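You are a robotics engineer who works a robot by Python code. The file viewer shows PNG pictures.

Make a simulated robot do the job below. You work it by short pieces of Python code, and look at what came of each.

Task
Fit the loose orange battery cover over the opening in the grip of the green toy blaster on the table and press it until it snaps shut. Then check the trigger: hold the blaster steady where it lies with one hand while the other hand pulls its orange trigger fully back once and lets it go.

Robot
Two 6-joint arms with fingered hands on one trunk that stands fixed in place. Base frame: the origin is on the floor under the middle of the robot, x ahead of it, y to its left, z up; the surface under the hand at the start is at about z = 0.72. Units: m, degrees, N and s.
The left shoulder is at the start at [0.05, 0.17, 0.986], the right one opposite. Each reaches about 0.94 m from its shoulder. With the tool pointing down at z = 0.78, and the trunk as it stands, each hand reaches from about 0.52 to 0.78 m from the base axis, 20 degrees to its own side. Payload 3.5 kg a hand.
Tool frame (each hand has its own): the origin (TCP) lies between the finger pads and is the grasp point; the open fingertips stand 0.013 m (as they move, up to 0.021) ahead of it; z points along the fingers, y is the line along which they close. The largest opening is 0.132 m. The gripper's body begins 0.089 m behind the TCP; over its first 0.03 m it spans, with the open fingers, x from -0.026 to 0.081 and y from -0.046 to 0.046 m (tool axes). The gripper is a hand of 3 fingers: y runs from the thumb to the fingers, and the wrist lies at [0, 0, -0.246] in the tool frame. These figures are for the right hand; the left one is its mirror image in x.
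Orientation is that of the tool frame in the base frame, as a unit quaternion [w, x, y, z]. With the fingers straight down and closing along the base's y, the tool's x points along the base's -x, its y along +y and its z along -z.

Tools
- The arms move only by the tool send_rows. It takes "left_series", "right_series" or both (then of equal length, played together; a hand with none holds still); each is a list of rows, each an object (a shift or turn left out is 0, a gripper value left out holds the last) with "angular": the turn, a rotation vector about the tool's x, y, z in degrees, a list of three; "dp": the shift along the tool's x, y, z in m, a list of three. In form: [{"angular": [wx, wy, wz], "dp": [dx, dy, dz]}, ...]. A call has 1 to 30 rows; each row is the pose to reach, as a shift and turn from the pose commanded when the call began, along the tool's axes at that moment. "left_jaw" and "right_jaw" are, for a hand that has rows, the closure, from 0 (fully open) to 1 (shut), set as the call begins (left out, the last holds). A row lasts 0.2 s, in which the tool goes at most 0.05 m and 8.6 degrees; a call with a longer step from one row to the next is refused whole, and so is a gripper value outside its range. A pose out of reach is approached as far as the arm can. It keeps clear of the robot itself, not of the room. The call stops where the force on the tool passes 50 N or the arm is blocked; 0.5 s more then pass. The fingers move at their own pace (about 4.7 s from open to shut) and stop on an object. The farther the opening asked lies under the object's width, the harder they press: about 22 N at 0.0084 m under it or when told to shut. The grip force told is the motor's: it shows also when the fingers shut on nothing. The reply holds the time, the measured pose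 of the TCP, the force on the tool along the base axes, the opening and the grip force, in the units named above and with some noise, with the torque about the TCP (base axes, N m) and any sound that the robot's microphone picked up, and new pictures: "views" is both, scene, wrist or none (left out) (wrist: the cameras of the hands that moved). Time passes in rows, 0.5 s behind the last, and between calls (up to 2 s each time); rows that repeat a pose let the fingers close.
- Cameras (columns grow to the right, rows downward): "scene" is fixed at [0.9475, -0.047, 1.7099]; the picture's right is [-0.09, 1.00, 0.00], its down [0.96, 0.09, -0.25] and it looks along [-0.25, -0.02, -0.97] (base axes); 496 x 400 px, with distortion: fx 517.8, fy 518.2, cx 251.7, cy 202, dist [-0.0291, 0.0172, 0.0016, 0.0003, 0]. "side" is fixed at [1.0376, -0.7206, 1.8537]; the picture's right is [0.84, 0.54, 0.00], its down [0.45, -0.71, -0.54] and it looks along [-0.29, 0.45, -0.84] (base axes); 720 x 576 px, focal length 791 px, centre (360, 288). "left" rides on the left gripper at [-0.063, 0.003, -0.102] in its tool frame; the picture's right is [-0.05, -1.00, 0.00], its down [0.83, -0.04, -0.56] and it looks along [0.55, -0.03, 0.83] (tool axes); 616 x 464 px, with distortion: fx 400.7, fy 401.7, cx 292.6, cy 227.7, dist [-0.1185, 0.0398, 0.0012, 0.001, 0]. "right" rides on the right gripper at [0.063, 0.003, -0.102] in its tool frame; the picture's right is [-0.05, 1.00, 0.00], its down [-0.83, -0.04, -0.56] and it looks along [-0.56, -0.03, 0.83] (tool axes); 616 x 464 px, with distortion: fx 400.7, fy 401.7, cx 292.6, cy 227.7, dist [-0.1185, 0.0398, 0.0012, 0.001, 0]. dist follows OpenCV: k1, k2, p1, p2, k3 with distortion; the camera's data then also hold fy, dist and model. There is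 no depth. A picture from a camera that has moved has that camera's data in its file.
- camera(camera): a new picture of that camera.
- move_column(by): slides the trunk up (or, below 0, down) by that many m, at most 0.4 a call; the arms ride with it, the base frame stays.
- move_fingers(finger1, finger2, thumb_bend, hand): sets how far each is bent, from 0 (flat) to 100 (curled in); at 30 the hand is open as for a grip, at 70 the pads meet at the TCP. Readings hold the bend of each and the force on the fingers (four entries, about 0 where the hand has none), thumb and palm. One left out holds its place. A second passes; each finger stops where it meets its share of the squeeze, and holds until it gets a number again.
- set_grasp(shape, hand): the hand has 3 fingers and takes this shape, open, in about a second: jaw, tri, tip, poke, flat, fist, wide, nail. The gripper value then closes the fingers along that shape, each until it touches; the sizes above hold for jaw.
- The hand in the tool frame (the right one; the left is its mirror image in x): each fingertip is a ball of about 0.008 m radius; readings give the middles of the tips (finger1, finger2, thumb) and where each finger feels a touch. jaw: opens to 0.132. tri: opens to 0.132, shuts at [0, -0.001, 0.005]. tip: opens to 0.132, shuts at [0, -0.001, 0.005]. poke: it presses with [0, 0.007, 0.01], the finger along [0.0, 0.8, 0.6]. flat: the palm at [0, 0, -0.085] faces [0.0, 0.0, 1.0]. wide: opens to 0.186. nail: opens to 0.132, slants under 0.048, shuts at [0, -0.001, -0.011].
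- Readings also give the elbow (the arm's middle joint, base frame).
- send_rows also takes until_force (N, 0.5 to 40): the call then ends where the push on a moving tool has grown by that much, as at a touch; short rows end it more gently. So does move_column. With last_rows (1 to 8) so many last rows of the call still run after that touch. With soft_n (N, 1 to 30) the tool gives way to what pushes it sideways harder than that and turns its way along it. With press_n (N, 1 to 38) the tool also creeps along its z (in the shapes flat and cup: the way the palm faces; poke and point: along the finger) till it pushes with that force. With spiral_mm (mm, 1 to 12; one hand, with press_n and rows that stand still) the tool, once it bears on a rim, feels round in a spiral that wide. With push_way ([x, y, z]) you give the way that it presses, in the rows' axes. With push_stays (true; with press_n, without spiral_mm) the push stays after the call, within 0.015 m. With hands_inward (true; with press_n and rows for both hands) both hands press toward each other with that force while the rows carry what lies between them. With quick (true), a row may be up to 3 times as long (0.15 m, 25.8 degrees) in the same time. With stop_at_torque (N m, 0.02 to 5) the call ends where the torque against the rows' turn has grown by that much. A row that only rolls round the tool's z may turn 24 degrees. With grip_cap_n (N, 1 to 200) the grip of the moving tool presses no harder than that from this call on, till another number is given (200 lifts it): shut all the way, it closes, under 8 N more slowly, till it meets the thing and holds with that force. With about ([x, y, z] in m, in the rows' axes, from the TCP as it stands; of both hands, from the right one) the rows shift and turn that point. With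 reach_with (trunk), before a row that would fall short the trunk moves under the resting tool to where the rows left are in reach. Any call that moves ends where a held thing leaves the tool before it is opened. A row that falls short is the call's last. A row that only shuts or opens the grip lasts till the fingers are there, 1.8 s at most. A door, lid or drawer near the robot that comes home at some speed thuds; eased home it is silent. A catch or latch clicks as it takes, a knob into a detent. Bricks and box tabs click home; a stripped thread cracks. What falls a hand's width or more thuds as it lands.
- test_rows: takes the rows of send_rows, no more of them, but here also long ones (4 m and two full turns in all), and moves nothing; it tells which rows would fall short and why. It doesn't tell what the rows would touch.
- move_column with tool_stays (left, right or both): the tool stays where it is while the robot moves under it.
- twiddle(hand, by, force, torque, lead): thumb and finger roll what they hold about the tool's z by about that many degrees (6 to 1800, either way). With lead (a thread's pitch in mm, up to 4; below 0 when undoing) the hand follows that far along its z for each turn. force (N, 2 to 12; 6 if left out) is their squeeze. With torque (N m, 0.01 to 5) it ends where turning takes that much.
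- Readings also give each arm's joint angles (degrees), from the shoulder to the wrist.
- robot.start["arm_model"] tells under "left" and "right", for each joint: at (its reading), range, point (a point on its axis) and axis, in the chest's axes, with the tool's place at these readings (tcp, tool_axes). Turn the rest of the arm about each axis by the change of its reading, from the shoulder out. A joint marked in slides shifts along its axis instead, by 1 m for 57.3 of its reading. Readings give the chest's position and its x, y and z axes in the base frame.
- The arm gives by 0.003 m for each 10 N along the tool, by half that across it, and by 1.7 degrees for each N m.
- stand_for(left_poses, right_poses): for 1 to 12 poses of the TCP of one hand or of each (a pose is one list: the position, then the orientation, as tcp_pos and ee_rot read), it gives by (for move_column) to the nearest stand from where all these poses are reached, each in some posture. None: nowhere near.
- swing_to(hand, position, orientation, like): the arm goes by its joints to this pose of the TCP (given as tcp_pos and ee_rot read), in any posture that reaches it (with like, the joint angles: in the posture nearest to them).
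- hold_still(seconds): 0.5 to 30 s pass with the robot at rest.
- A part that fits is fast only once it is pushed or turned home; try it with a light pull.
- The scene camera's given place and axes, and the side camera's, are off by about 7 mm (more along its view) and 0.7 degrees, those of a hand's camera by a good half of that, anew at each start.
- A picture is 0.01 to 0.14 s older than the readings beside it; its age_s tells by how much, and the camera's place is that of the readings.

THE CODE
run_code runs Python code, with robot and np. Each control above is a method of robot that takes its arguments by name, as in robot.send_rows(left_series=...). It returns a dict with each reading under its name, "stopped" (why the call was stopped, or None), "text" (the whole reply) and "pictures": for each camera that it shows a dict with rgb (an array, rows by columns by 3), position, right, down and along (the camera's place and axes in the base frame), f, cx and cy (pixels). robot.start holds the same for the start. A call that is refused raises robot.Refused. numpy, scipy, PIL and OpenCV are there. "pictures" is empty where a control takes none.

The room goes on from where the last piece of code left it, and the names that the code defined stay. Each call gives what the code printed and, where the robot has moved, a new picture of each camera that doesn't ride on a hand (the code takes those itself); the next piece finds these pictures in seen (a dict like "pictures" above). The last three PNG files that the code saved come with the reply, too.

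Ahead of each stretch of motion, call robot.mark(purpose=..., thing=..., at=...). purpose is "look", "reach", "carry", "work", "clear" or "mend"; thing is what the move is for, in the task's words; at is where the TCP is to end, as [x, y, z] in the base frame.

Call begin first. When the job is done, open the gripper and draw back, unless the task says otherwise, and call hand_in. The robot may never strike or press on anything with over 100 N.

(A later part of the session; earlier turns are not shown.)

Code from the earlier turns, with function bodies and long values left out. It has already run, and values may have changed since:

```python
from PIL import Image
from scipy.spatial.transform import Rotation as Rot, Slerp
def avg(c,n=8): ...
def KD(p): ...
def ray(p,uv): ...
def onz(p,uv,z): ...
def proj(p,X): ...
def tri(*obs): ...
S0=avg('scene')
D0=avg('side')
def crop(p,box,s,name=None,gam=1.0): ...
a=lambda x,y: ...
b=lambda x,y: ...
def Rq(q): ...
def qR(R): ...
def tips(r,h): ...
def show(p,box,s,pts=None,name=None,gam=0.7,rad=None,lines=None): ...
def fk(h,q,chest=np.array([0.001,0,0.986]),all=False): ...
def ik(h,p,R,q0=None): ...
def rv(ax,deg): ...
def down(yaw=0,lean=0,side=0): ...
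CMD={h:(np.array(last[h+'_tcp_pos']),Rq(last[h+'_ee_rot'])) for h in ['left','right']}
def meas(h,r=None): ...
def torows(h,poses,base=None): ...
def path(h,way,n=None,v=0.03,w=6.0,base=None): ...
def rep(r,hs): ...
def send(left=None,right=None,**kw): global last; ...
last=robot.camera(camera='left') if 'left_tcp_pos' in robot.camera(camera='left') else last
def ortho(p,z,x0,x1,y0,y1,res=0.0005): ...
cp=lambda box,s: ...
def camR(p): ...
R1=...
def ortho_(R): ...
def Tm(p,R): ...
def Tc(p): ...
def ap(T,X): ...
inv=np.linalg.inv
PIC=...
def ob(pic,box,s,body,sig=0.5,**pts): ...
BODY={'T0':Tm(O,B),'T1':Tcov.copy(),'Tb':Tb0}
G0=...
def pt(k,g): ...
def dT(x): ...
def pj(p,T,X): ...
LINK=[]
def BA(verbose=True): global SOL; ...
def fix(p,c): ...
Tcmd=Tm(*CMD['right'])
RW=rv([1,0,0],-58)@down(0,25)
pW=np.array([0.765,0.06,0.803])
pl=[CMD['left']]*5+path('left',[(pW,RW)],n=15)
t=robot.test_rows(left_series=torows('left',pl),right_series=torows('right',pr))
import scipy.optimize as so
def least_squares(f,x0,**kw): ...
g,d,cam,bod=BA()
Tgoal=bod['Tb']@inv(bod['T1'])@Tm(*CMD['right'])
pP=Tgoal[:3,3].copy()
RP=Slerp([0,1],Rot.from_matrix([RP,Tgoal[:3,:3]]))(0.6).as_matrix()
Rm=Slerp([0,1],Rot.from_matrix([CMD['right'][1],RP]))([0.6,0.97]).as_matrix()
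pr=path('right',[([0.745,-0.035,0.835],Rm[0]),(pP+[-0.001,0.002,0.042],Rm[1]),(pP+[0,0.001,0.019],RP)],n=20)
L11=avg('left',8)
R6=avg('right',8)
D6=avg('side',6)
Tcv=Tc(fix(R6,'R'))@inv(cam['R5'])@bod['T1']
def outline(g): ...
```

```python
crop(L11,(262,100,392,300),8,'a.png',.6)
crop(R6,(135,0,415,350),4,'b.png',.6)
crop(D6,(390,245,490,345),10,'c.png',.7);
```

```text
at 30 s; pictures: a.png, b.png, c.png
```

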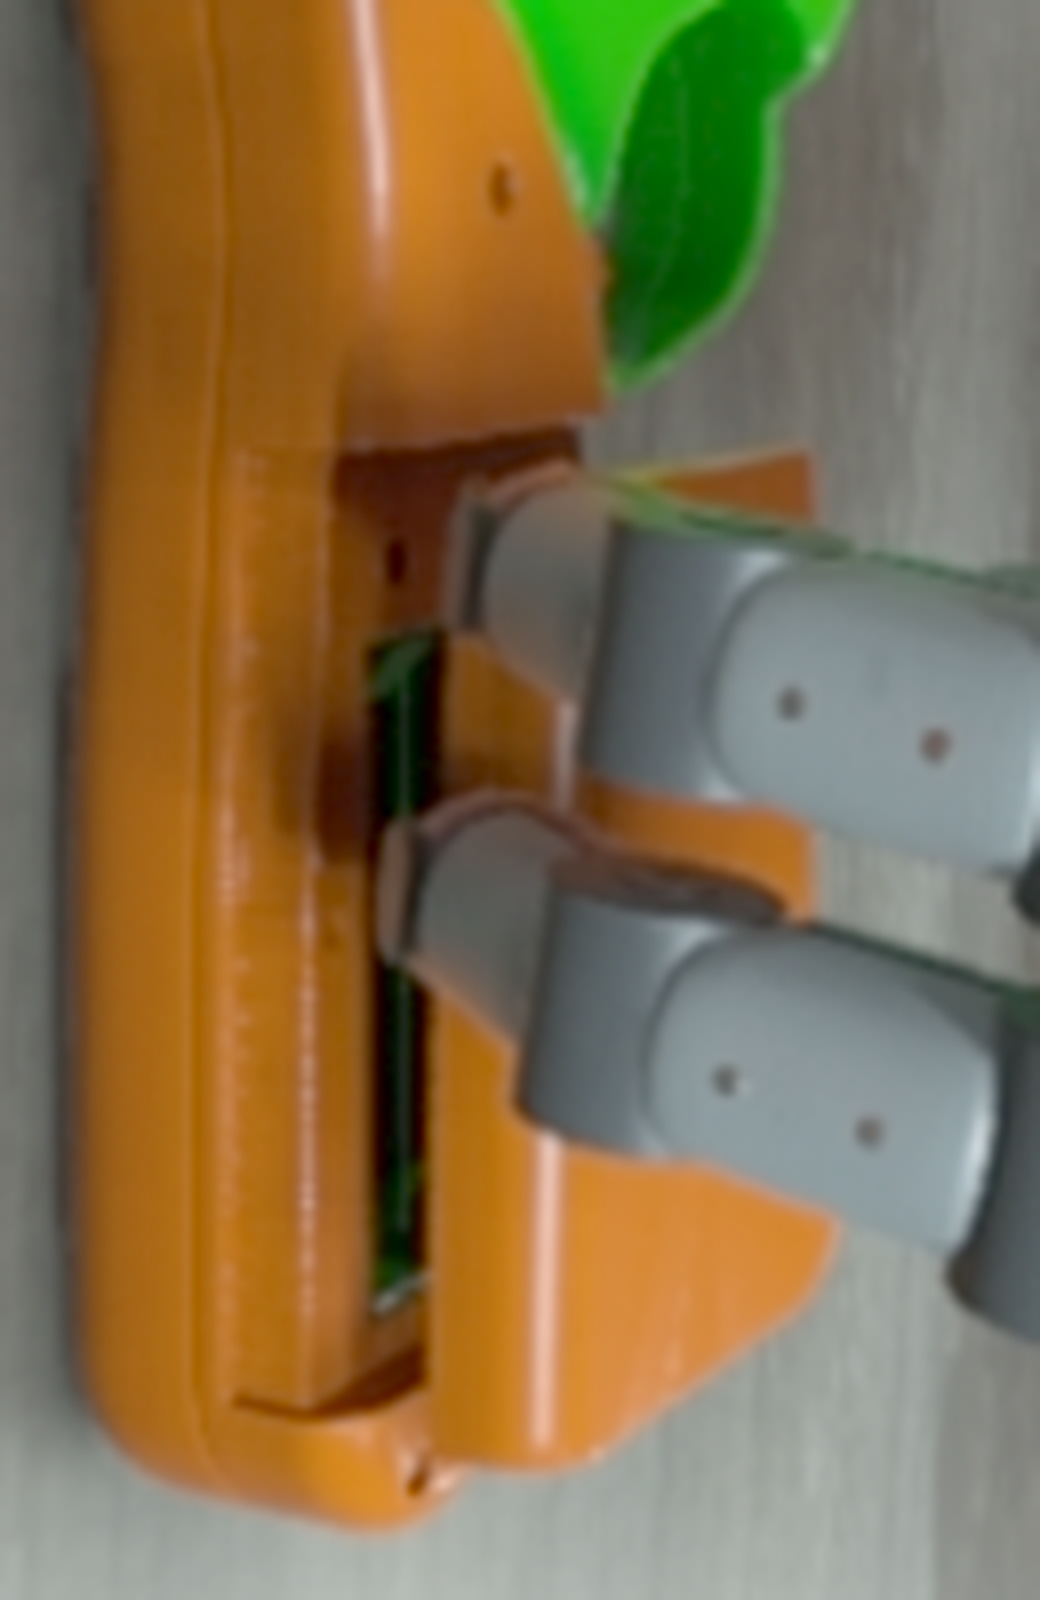

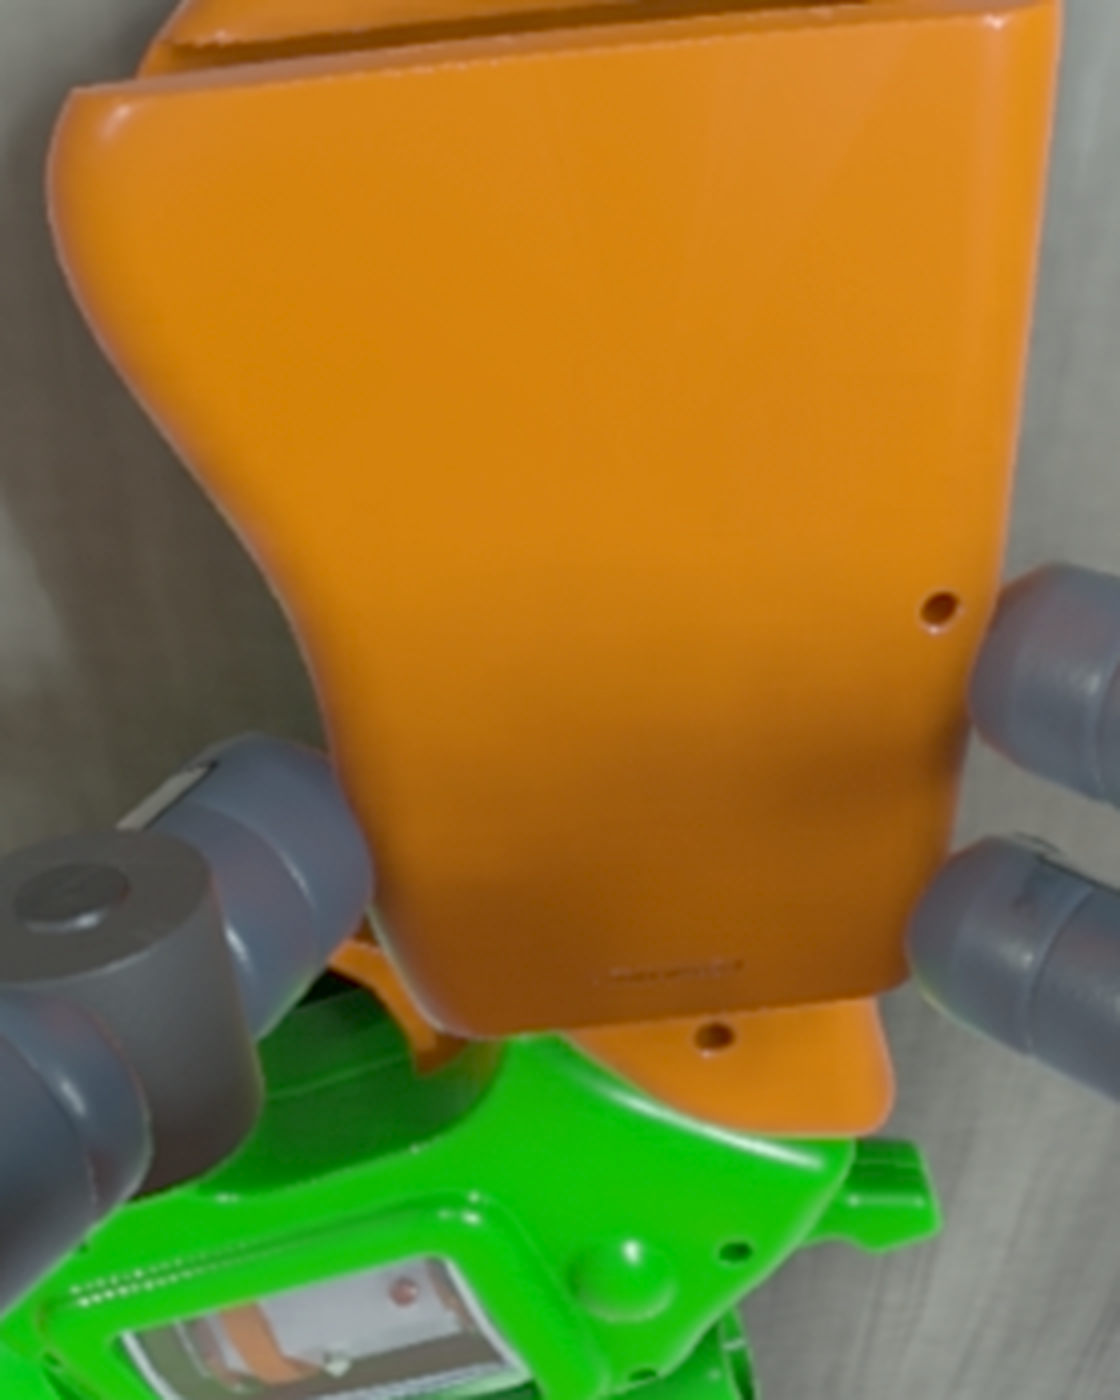

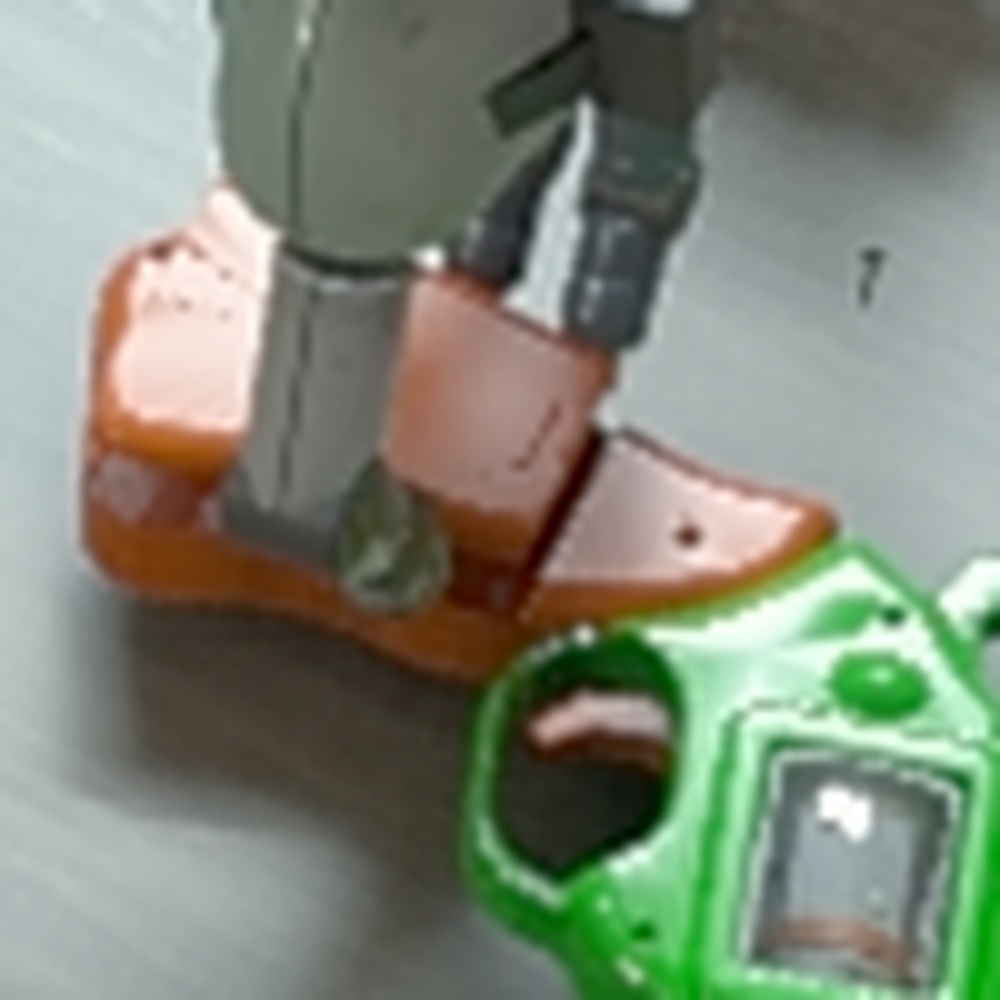

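```python
PIC.update(L11=(L11,'L'),R6=(R6,'R'))
BODY['T2']=Tcv.copy()
ob('L11',(262,100),8,'Tb',h2=(502,187),h1=(397,563),h3=(420,1478),b3=(368,645),b2=(370,1320),sA=(228,1403),sD=(243,450),boss=(332,940),Nu1=(420,440),Nu2=(560,421))
ob('L11',(262,100),8,'T2',A=(428,1462),nu3=(700,464),nu4=(790,451),wu3=(680,1395),wu4=(760,1333))
ob('L11',(150,80),4,'W',sh=(160,171),st=(205,153))
ob('R6',(135,0),4,'Tb',h2=(714,1037),h6=(736,1252),Wu1=(400,28),Wu2=(600,9))
ob('R6',(135,0),4,'T2',B=(74,89),sho=(939,610))
LINK[:]=[('T1','R5','T2','R6',.1,.1)]
g,d,cam,bod=BA()
def rel(b):
    E=inv(bod['Tb'])@bod[b]
    print('rot',np.degrees(Rot.from_matrix(E[:3,:3]).as_rotvec()))
    for k in ['A','B','C','D','peg']:
        X=np.array(pt(k,g))/1000;print(k,((ap(E,X)-X)*1000).round(1))
rel('T2');print(bod['Tb'])
```

```text
{'L': 73.8, 'h': 5.0, 'H': 11.3, 'hp': 7.9, 'tB': 56.1, 'tC': 48.2, 'tD': 4.6, 'tE': 1.5, 'sb': 37.4, 'tb': 6.9, 'sp': 64.8, 'tp': 16.3, 'gap': 0.3, 'bs0': 3.9, 'bs1': 58.9, 'bt0': 11.7, 'bt1': 42.7, 'h2s': 92.7, 'h2t': 24.1, 'h3s': -8.3, 'h3t': 11.5, 'h5s': 114.9, 'h5t': 96.4, 'h5n': -0.9, 'h6s': 128.3, 'h6t': 23.1, 'h6n': 0.1, 'shx': 796.2, 'shy': 27.0, 'shz': 722.7, 'stx': 799.3, 'sty': 18.3, 'stz': 721.6, 'sdx': 818.3, 'sdy': 173.9, 'sdz': 727.1, 'wl1': 33.2, 'wl2': 15.3, 'wu1': 33.2, 'wu2': 16.1, 'nu1': 36.4, 'nu2': 16.6, 'Nu1': 11.4, 'Nu2': 34.6, 'nu3': 23.2, 'nu4': 40.2, 'wu3': 22.0, 'wu4': 38.2, 'Wu1': 39.3, 'Wu2': 26.7}
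L [-0.54  2.17 -0.94 -0.08 -0.36  0.05] [0.66 0.84 0.37 0.13 0.16 0.09]
R [-1.04 -0.55  1.49  0.07 -0.04  0.2 ] [0.53 0.8  0.78 0.15 0.15 0.16]
S [-0.73  6.6   6.95  0.02  0.11 -0.35] [3.66 3.63 3.1  0.22 0.22 0.16]
D [ 0.96  1.15  0.56  0.08 -0.07 -0.62] [4.33 4.34 5.74 0.19 0.19 0.23]
T0 [-2.44  2.03 -0.62  0.01 -0.01 -0.17] [0.83 0.41 0.39 0.1  0.1  0.12]
T1 [-2.22  1.19  2.39 -3.91 -2.43 -1.2 ] [0.87 0.38 0.42 0.44 0.25 0.14]
Tb [-2.05  0.01  0.46 -0.91  0.37 -2.63] [0.84 0.42 0.38 0.3  0.18 0.18]
T2 [ 1.58  0.59 -0.11  0.48 -0.12 -0.09] [0.84 0.39 0.4  0.45 0.26 0.17]
rms 0.5581029826653889
('R5', 'T1', 'wu2') [-0.1 -1. ]
('L11', 'Tb', 'boss') [ 0.5 -1.2]
rot [-0.5492 -0.6221  0.3248]
A [ -1.7   0.8 -17.6]
B [ -2.    0.7 -18.1]
C [ -1.9   1.1 -17.2]
D [ -1.8   1.2 -16.8]
peg [ -1.8   1.1 -17. ]
[[ 0.9933  0.1154  0.0079  0.709 ]
 [ 0.1155 -0.9932 -0.0152 -0.0441]
 [ 0.0061  0.016  -0.9999  0.7505]
 [ 0.      0.      0.      1.    ]]
at 30 s; pictures: none, as the robot has not moved
```

```python
def target(b,off):
    T=bod['Tb']@Tm(np.array(off)/1000,np.eye(3))@inv(bod[b])@Tm(*CMD['right']);return T[:3,3],T[:3,:3]
r=send(right=path('right',[target('T2',[0,-0.8,-7.0])],n=4))
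L12=avg('left',8); R7=avg('right',8)
Tcv=Tc(fix(R7,'R'))@inv(cam['R6'])@bod['T2']
bod['T3']=Tcv;rel('T3')
crop(L12,(262,100,392,300),8,'a.png',.6)
crop(R7,(135,0,415,350),4,'b.png',.6);
```

```text
t 30.8 stopped None
right {'tcp_pos': [0.7671, -0.0637, 0.7609], 'ee_rot': [0.075, -0.048, 0.996, 0.026], 'wrist_force': [0.4, -0.2, -0.1], 'torque': [0.02, -0.01, 0.01], 'finger_gap': 0.0425, 'gripper_force': 8.0, 'shape': 'jaw', 'bend': [57.0, 59.0, 57.0], 'finger forces': [3.9, 3.3, 0.1, 0.0, 7.7, 0.0], 'fingertips': [[0.0118, 0.03, 0.0053], [-0.0121, 0.0266, 0.0041], [0.0001, -0.0309, 0.0038]], 'touch': [[0.0125, 0.0248, 0.0065], [-0.0113, 0.0219, 0.0075], [-0.0009, -0.0242, 0.0052]], 'joint angles': [-7.6, 91.6, 0.0, 15.3, 2.3, -82.7, -88.0]}
{"right joints allow a turn about the tool's z of": [260.0, -80.0], 'trunk travel left (down, up)': [-0.471, 0.239], 'chest position': [0.0014, 0.0004, 0.986]}
rot [-0.0929 -0.1967 -0.1713]
A [ 0.1 -0.2 -7.7]
B [ 0.3 -0.2 -7.8]
C [ 0.3 -0.4 -7.5]
D [ 0.1 -0.4 -7.4]
peg [ 0.1 -0.4 -7.5]
at 31 s; pictures: scene, side, a.png, b.png
```

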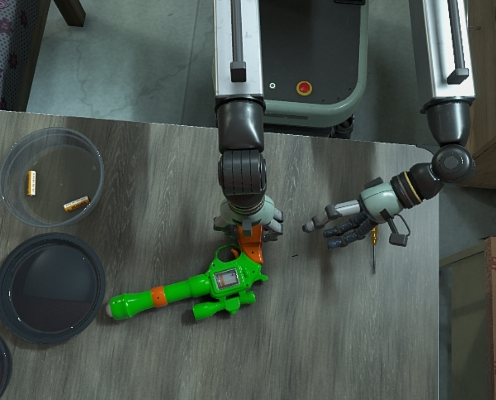

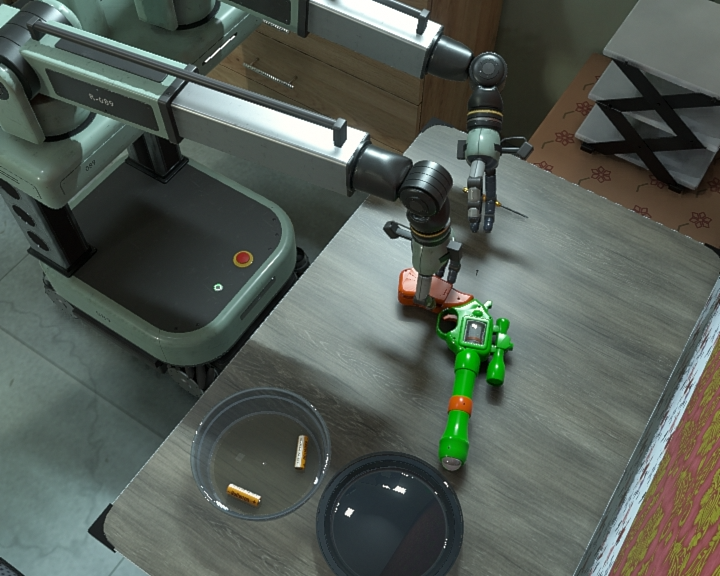

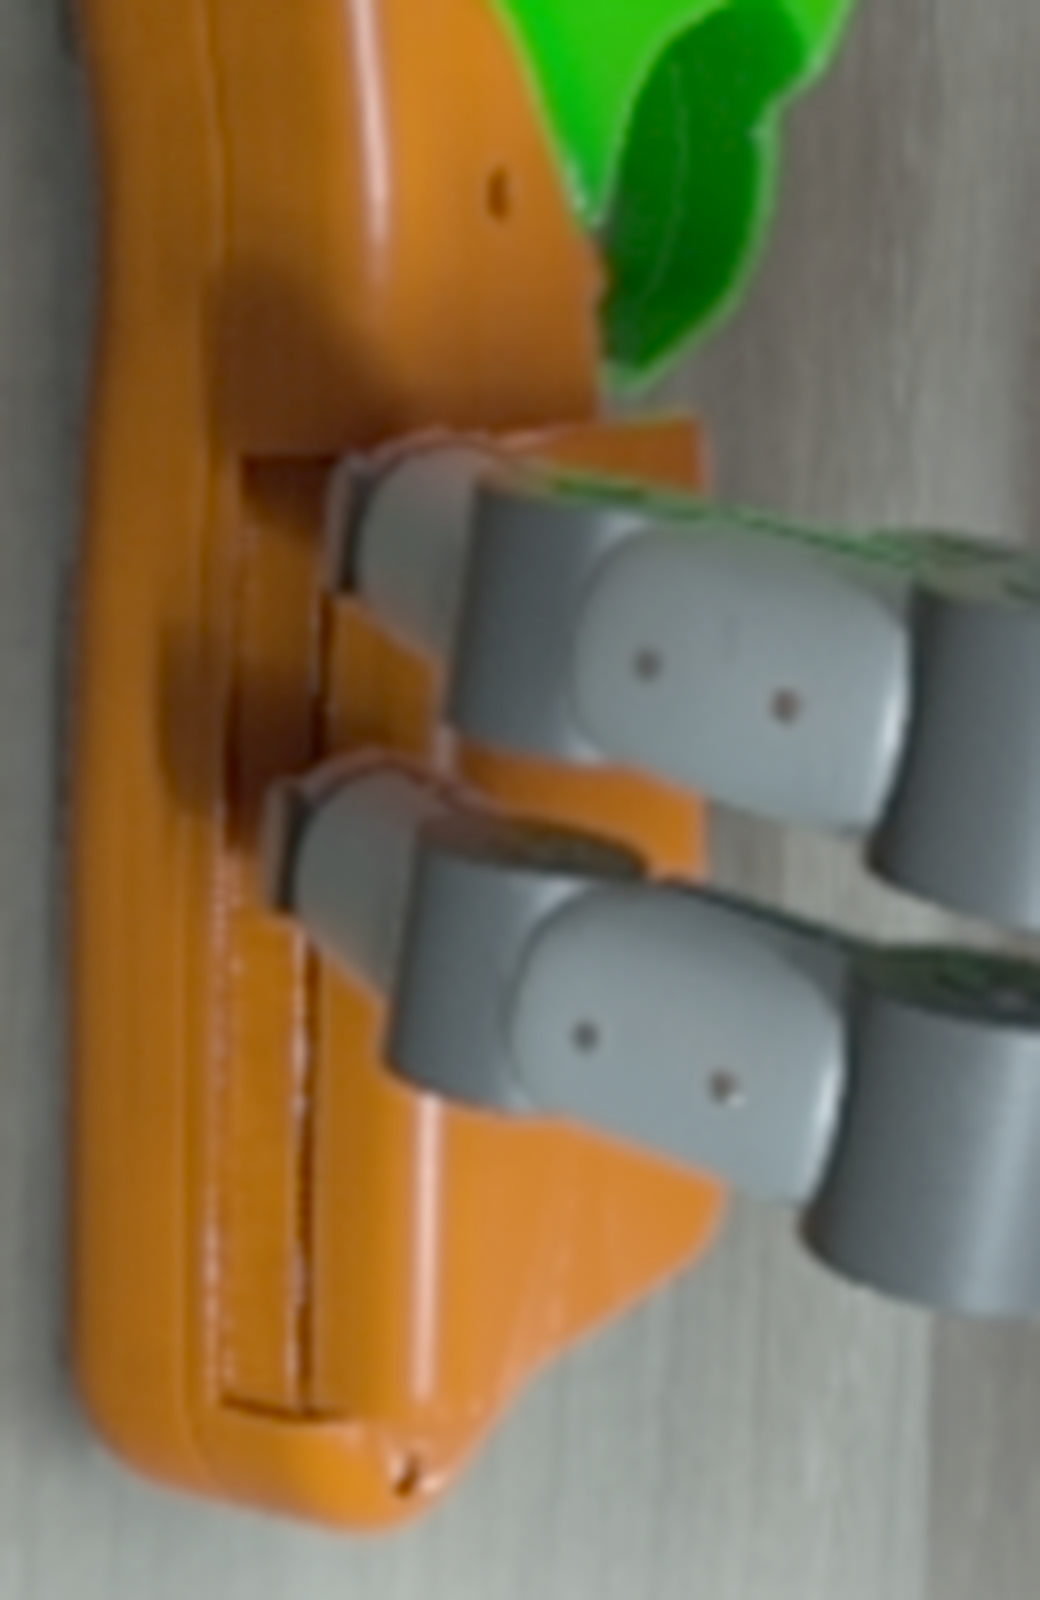

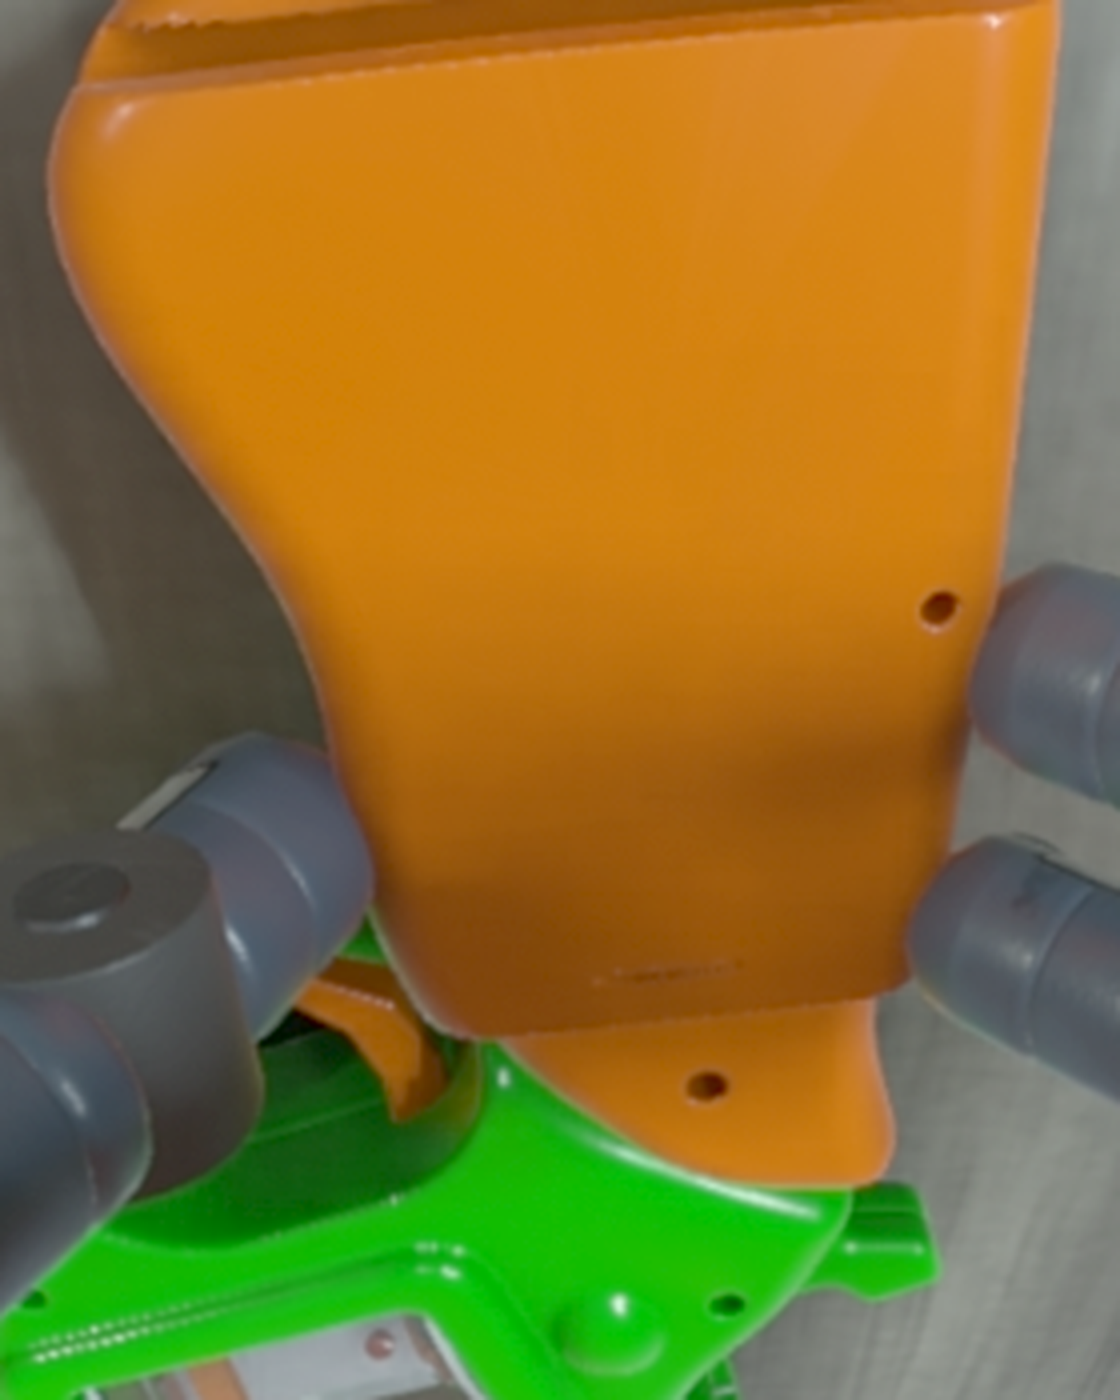

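```python
print(L11['position'],L12['position'],L11['along'],L12['along'])
poses=[target('T3',[0,-0.3,n]) for n in(-6.3,-5.2,-4.1,-3,-2,-1,0,0.8,1.6)]
r=send(right=poses,until_force=4.0)
def look(nm='a'):
    global Ln,Rn
    Ln=avg('left',8); Rn=avg('right',8)
    bod['Tn']=Tc(fix(Rn,'R'))@inv(cam['R6'])@bod['T2'];rel('Tn')
    crop(Ln,(262,100,392,300),8,'a.png',.6)
    crop(Rn,(135,0,415,350),4,'b.png',.6)
look();L13,R8=Ln,Rn
```

```text
[0.7813 0.1654 0.8645] [0.7813 0.1653 0.8646] [-0.1593 -0.8536 -0.496 ] [-0.1592 -0.8536 -0.496 ]
t 33.2 stopped stopped in row 9 (right hand): the force on the tool changed by as much as was asked; the commanded pose now lies on the row's line, as far along as the tool got
right {'tcp_pos': [0.7671, -0.0644, 0.7558], 'ee_rot': [0.076, -0.047, 0.996, 0.027], 'wrist_force': [-0.8, 0.1, 1.9], 'torque': [0.03, 0.03, -0.03], 'finger_gap': 0.0421, 'gripper_force': 7.7, 'shape': 'jaw', 'bend': [57.0, 59.0, 57.0], 'finger forces': [4.2, 2.2, 0.0, 0.0, 7.0, 0.0], 'fingertips': [[0.0118, 0.03, 0.0053], [-0.0119, 0.0262, 0.0047], [0.0003, -0.0298, 0.0036]], 'touch': [[0.0123, 0.0244, 0.0068], [-0.0098, 0.0212, 0.0079], [-0.0001, -0.0228, 0.0051]], 'joint angles': [-7.5, 91.1, 0.0, 15.3, 2.4, -82.2, -88.0]}
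{"right joints allow a turn about the tool's z of": [260.0, -80.0], 'trunk travel left (down, up)': [-0.471, 0.239], 'chest position': [0.0012, 0.0003, 0.986], 'stopped in row 9 (right hand)': "the force on the tool changed by as much as was asked; the commanded pose now lies on the row's line, as far along as the tool got"}
rot [-0.0177 -0.2174 -0.1411]
A [-1.2  0.3 -1.1]
B [-1.   0.3 -1.1]
C [-1.   0.1 -0.8]
D [-1.2  0.1 -0.8]
peg [-1.1  0.2 -0.8]
at 33 s; pictures: scene, side, a.png, b.png
```

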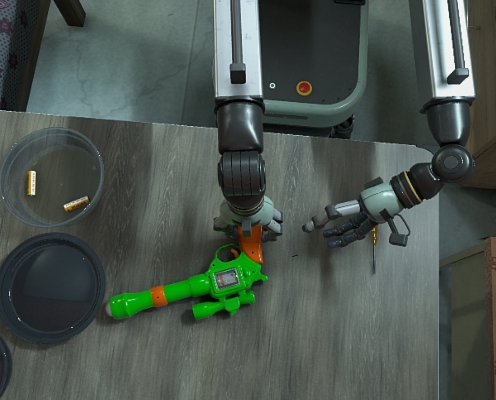

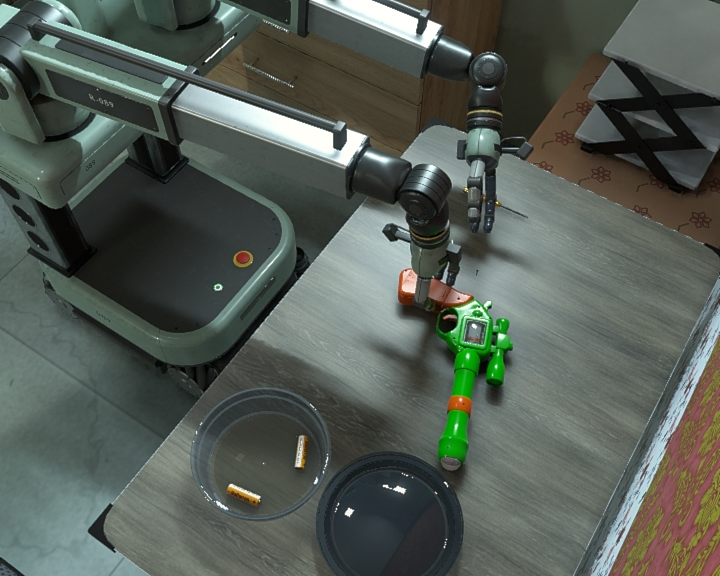

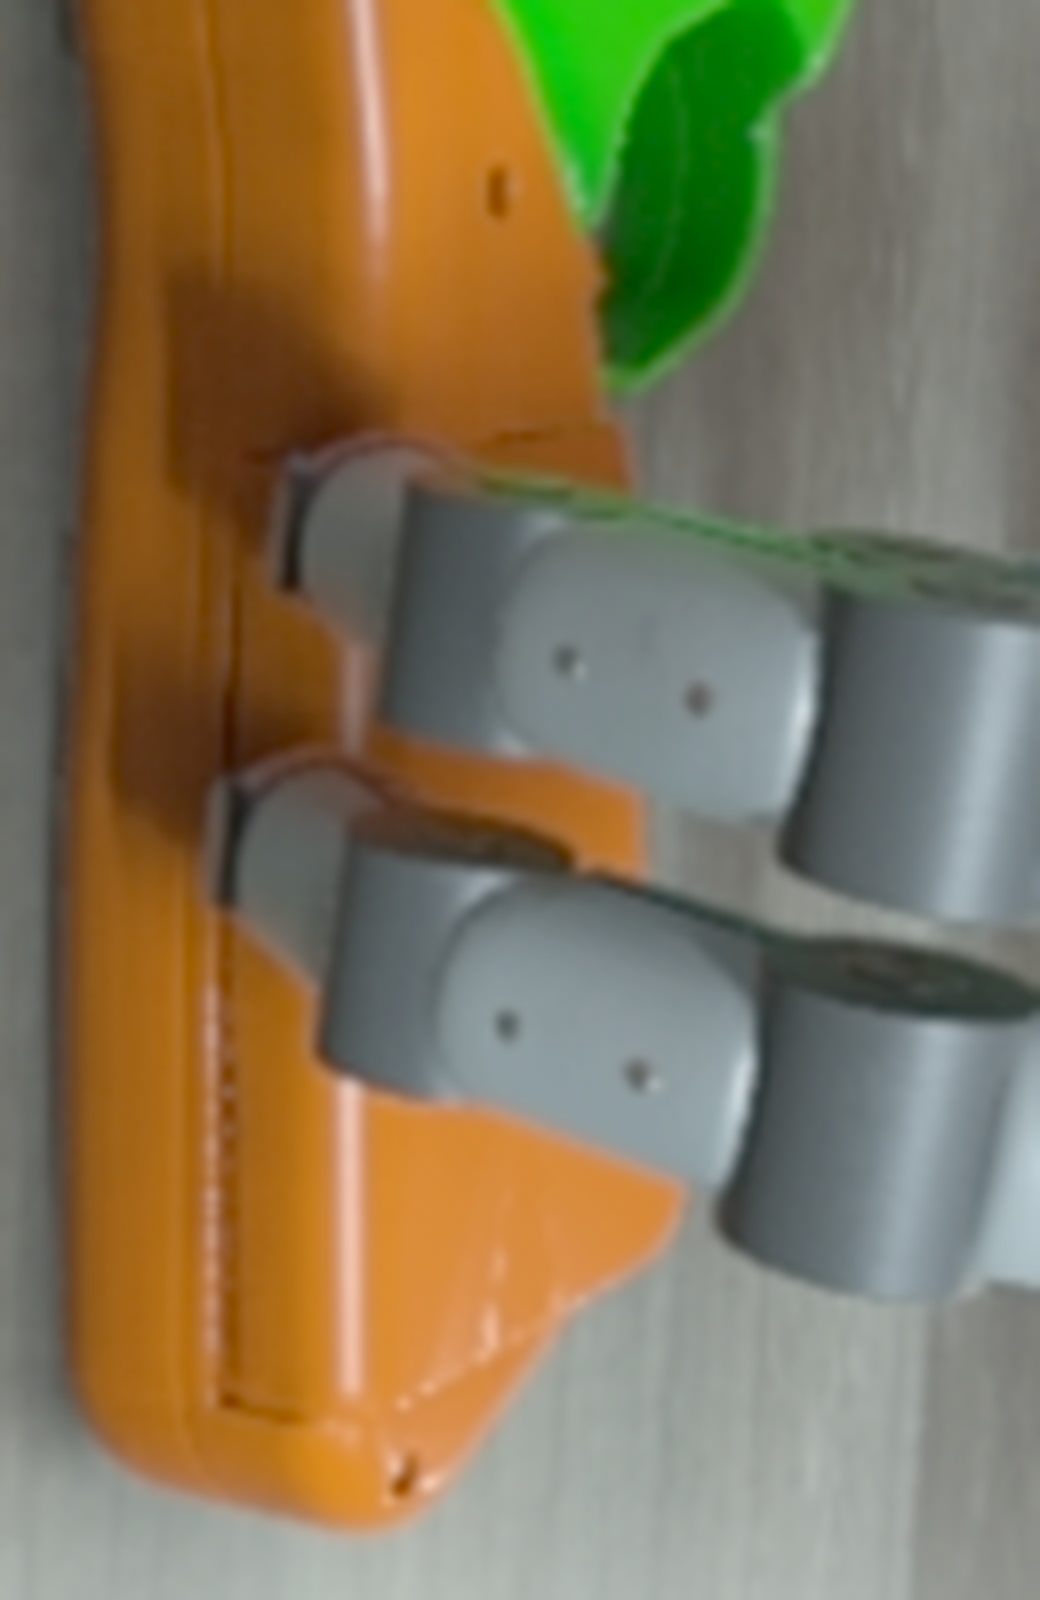

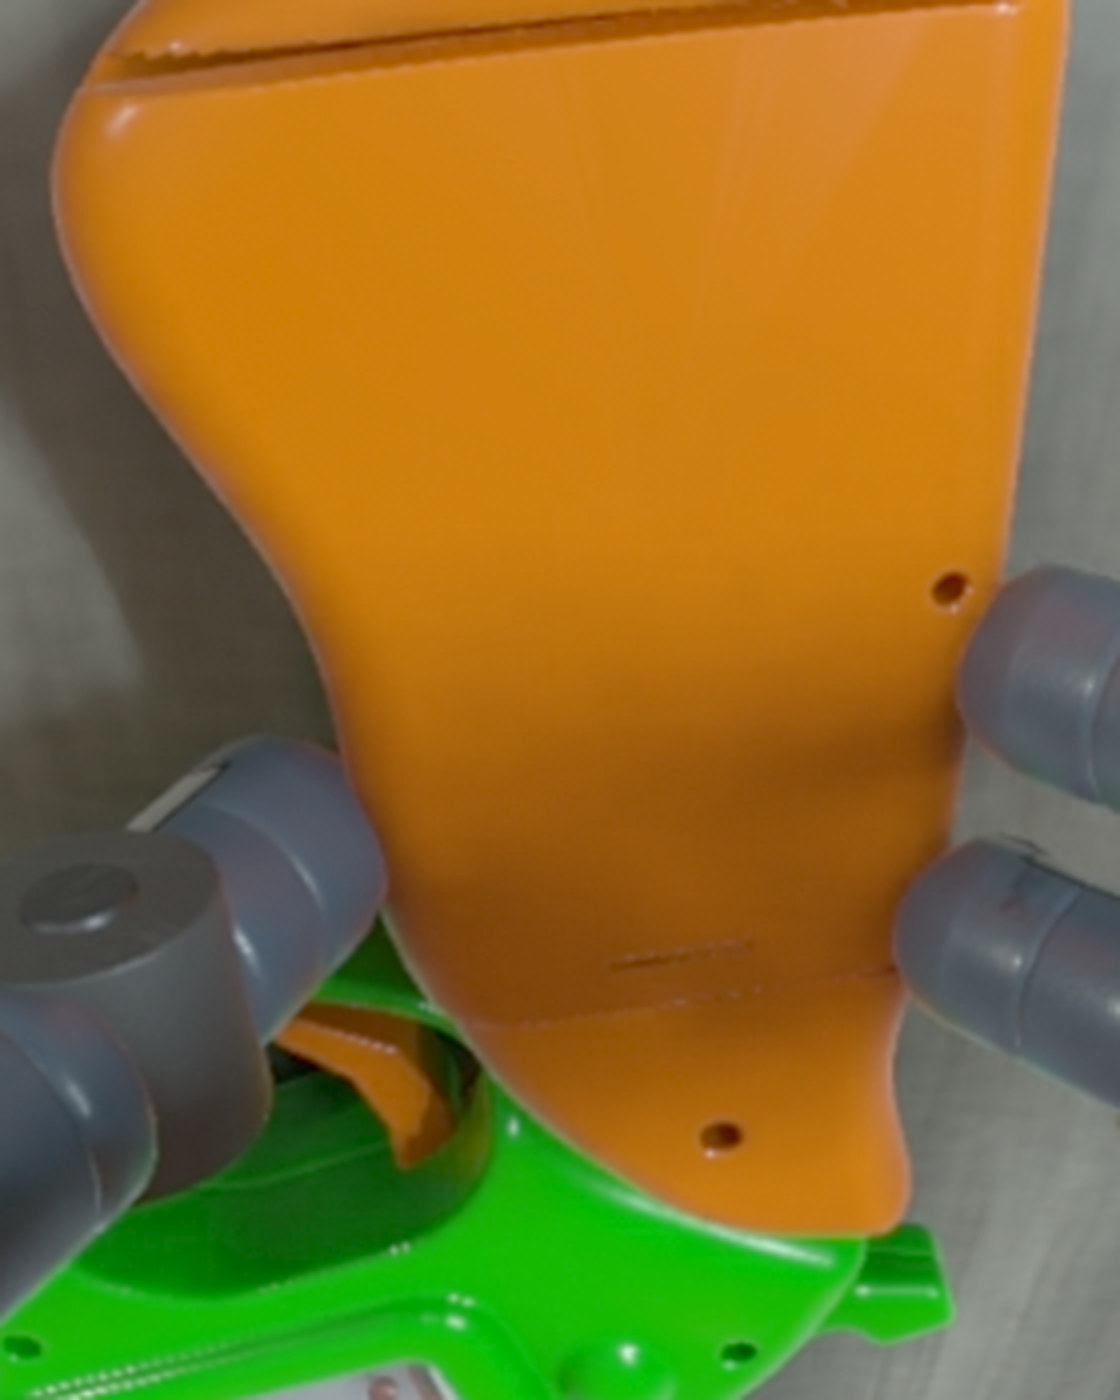

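```python
print(last['text'][-400:])
PIC.update(L13=(L13,'L'),R8=(R8,'R'))
BODY['T4']=bod['Tn'].copy();BODY['Tb2']=bod['Tb'].copy()
ob('R8',(135,0),4,'T4',B=(77,91),sho=(951,591),wu5=(480,60),wu6=(800,25),nu5=(560,1017),nu6=(800,982))
ob('L13',(262,100),8,'T4',A=(236,1398),nu7=(540,433),wu7=(440,1383),wu8=(620,1272))
ob('R8',(135,0),4,'Tb2',h2=(721,1137),h6=(739,1353),h5=(21,1347),Wu3=(400,35),Wu4=(600,18))
ob('L13',(262,100),8,'Tb2',h2=(498,193),h3=(404,1477),sA=(218,1403))
g,d,cam,bod=BA()
def rel(b,s='Tb'):
    E=inv(bod[s])@bod[b]
    print('rot',np.degrees(Rot.from_matrix(E[:3,:3]).as_rotvec()))
    for k in ['A','B','C','D','peg']:
        X=np.array(pt(k,g))/1000;print(k,((ap(E,X)-X)*1000).round(1))
rel('T4','Tb2');rel('Tb2','Tb')
D7=avg('side',8);crop(D7,(390,245,490,345),10,'c.png',.7);
```

```text
2, 0.9969]
right joints allow a turn about the tool's z of: [260.0, -80.0]
trunk travel left (down, up): [-0.471, 0.239]
chest position: [0.0012, 0.0003, 0.986]
chest axes: [[1.0, 0.0, -0.0003], [0.0, 1.0, -0.0001], [0.0003, 0.0001, 1.0]]
stopped in row 9 (right hand): the force on the tool changed by as much as was asked; the commanded pose now lies on the row's line, as far along as the tool got
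{'L': 73.9, 'h': 5.0, 'H': 11.3, 'hp': 7.8, 'tB': 56.2, 'tC': 48.1, 'tD': 4.5, 'tE': 1.5, 'sb': 37.4, 'tb': 6.8, 'sp': 64.8, 'tp': 16.2, 'gap': 0.3, 'bs0': 3.9, 'bs1': 58.9, 'bt0': 11.6, 'bt1': 42.6, 'h2s': 92.8, 'h2t': 24.0, 'h3s': -8.3, 'h3t': 11.4, 'h5s': 115.0, 'h5t': 96.3, 'h5n': -1.0, 'h6s': 128.4, 'h6t': 23.1, 'h6n': 0.1, 'shx': 796.6, 'shy': 27.1, 'shz': 722.4, 'stx': 799.7, 'sty': 18.4, 'stz': 721.4, 'sdx': 818.9, 'sdy': 174.1, 'sdz': 727.0, 'wl1': 33.2, 'wl2': 15.2, 'wu1': 33.2, 'wu2': 16.0, 'nu1': 36.4, 'nu2': 16.5, 'Nu1': 11.3, 'Nu2': 34.5, 'nu3': 22.9, 'nu4': 39.9, 'wu3': 21.8, 'wu4': 37.9, 'Wu1': 39.4, 'Wu2': 26.8, 'wu5': 34.2, 'wu6': 17.1, 'nu5': 37.5, 'nu6': 17.3, 'nu7': 31.4, 'wu7': 12.2, 'wu8': 42.3, 'Wu3': 38.5, 'Wu4': 27.6}
L [-0.8   1.7  -1.21 -0.17 -0.41  0.07] [0.64 0.81 0.36 0.12 0.16 0.09]
R [-1.48 -0.19  1.77  0.08  0.02  0.27] [0.5  0.77 0.73 0.15 0.14 0.16]
S [-1.13  7.08  6.33  0.03  0.13 -0.32] [3.65 3.63 3.08 0.22 0.22 0.16]
D [ 0.5   1.81 -0.91  0.1  -0.05 -0.6 ] [4.32 4.34 5.69 0.19 0.19 0.23]
T0 [-2.16  2.45 -0.54  0.01 -0.   -0.15] [0.79 0.38 0.38 0.1  0.1  0.12]
T1 [-1.83  1.53  2.48 -3.88 -2.38 -1.17] [0.84 0.35 0.4  0.44 0.24 0.14]
Tb [-1.71  0.08  0.75 -0.83  0.41 -2.58] [0.8  0.41 0.37 0.3  0.17 0.17]
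T2 [ 1.88  0.77  0.1   0.53 -0.08 -0.07] [0.81 0.38 0.39 0.45 0.26 0.17]
T4 [ 0.4  -0.45  0.77 -3.32 -1.75 -0.04] [0.88 0.45 0.51 0.66 0.31 0.26]
Tb2 [-0.88 -0.16  1.22  0.64  0.35  0.32] [0.9  0.69 0.55 0.6  0.28 0.36]
rms 0.5572643835126426
('R5', 'T1', 'wu2') [-0.1 -1. ]
('L11', 'Tb', 'boss') [ 0.5 -1.2]
rot [-3.9756 -2.3022 -0.5057]
A [-0.3  0.8 -1.6]
B [ 0.5  0.2 -5.4]
C [ 0.4 -0.3 -1.9]
D [-0.3  0.2  1.1]
peg [-0.   0.  -0.1]
rot [0.554  0.317  0.2654]
A [-1.1 -0.4  0.9]
B [-1.4 -0.3  1.5]
C [-1.4  0.   1. ]
D [-1.2 -0.   0.6]
peg [-1.2 -0.   0.7]
at 33 s; pictures: c.png
```

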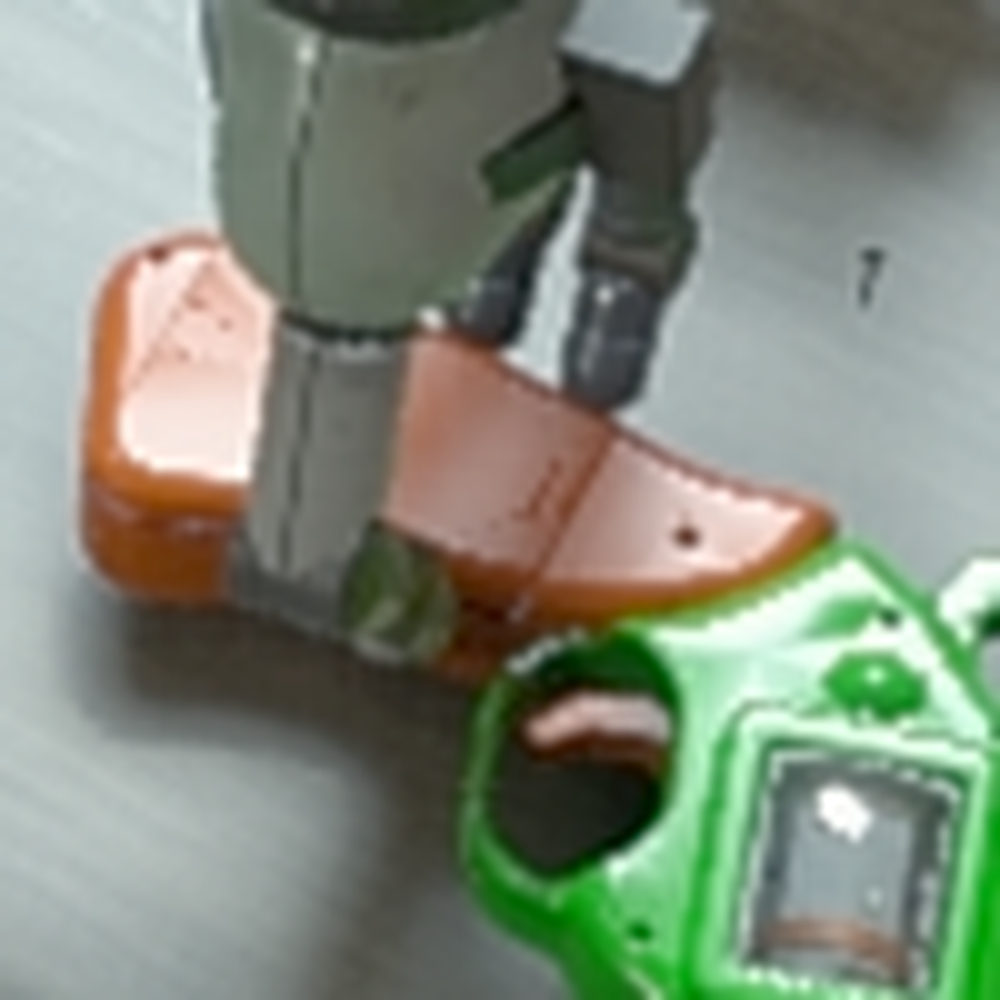

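```python
Tb=bod['Tb2'];p0,R_=CMD['right']
RQ=down(6.5,2.5)
pC=ap(Tb,[0.037,0.027,0]);print(pC,ik('right',pC+[0,0,.012],RQ))
robot.mark(purpose='clear',thing='orange battery cover',at=list(map(float,p0+[-0.006,0,0.016])))
Rh=Slerp([0,1],Rot.from_matrix([R_,RQ]))(0.4).as_matrix()
poses=[(p0,R_)]*4+path('right',[(p0+[-0.006,-0.001,0.016],Rh)],n=3)
r=send(right=poses,right_jaw=0.53)
Ln=avg('left',8); Rn=avg('right',8);L14,R9=Ln,Rn
crop(Ln,(262,100,392,300),8,'a.png',.6)
crop(Rn,(135,0,415,350),4,'b.png',.6)
D7=avg('side',8);crop(D7,(390,245,490,345),10,'c.png',.7);
```

```text
[ 0.7478 -0.0669  0.7499] [ -8.4  91.7   0.   15.7  -0.1 -89.3 -88.1]
t 36.0 stopped None
right {'tcp_pos': [0.7611, -0.0641, 0.7719], 'ee_rot': [0.055, -0.048, 0.997, 0.018], 'wrist_force': [-0.3, -0.4, 0.2], 'torque': [0.02, 0.0, 0.01], 'finger_gap': 0.0616, 'gripper_force': 0.0, 'shape': 'jaw', 'bend': [51.0, 52.0, 51.0], 'finger forces': [0.0, 0.0, 0.0, 0.1, 0.0, 0.1], 'fingertips': [[0.012, 0.0385, 0.0053], [-0.0123, 0.0381, 0.0052], [0.0001, -0.0396, 0.0044]], 'joint angles': [-7.9, 92.4, 0.0, 15.6, 1.5, -86.0, -87.6]}
{"right joints allow a turn about the tool's z of": [260.0, -80.0], 'trunk travel left (down, up)': [-0.471, 0.239], 'chest position': [0.0014, 0.0004, 0.986]}
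at 36 s; pictures: scene, side, a.png, b.png, c.png
```

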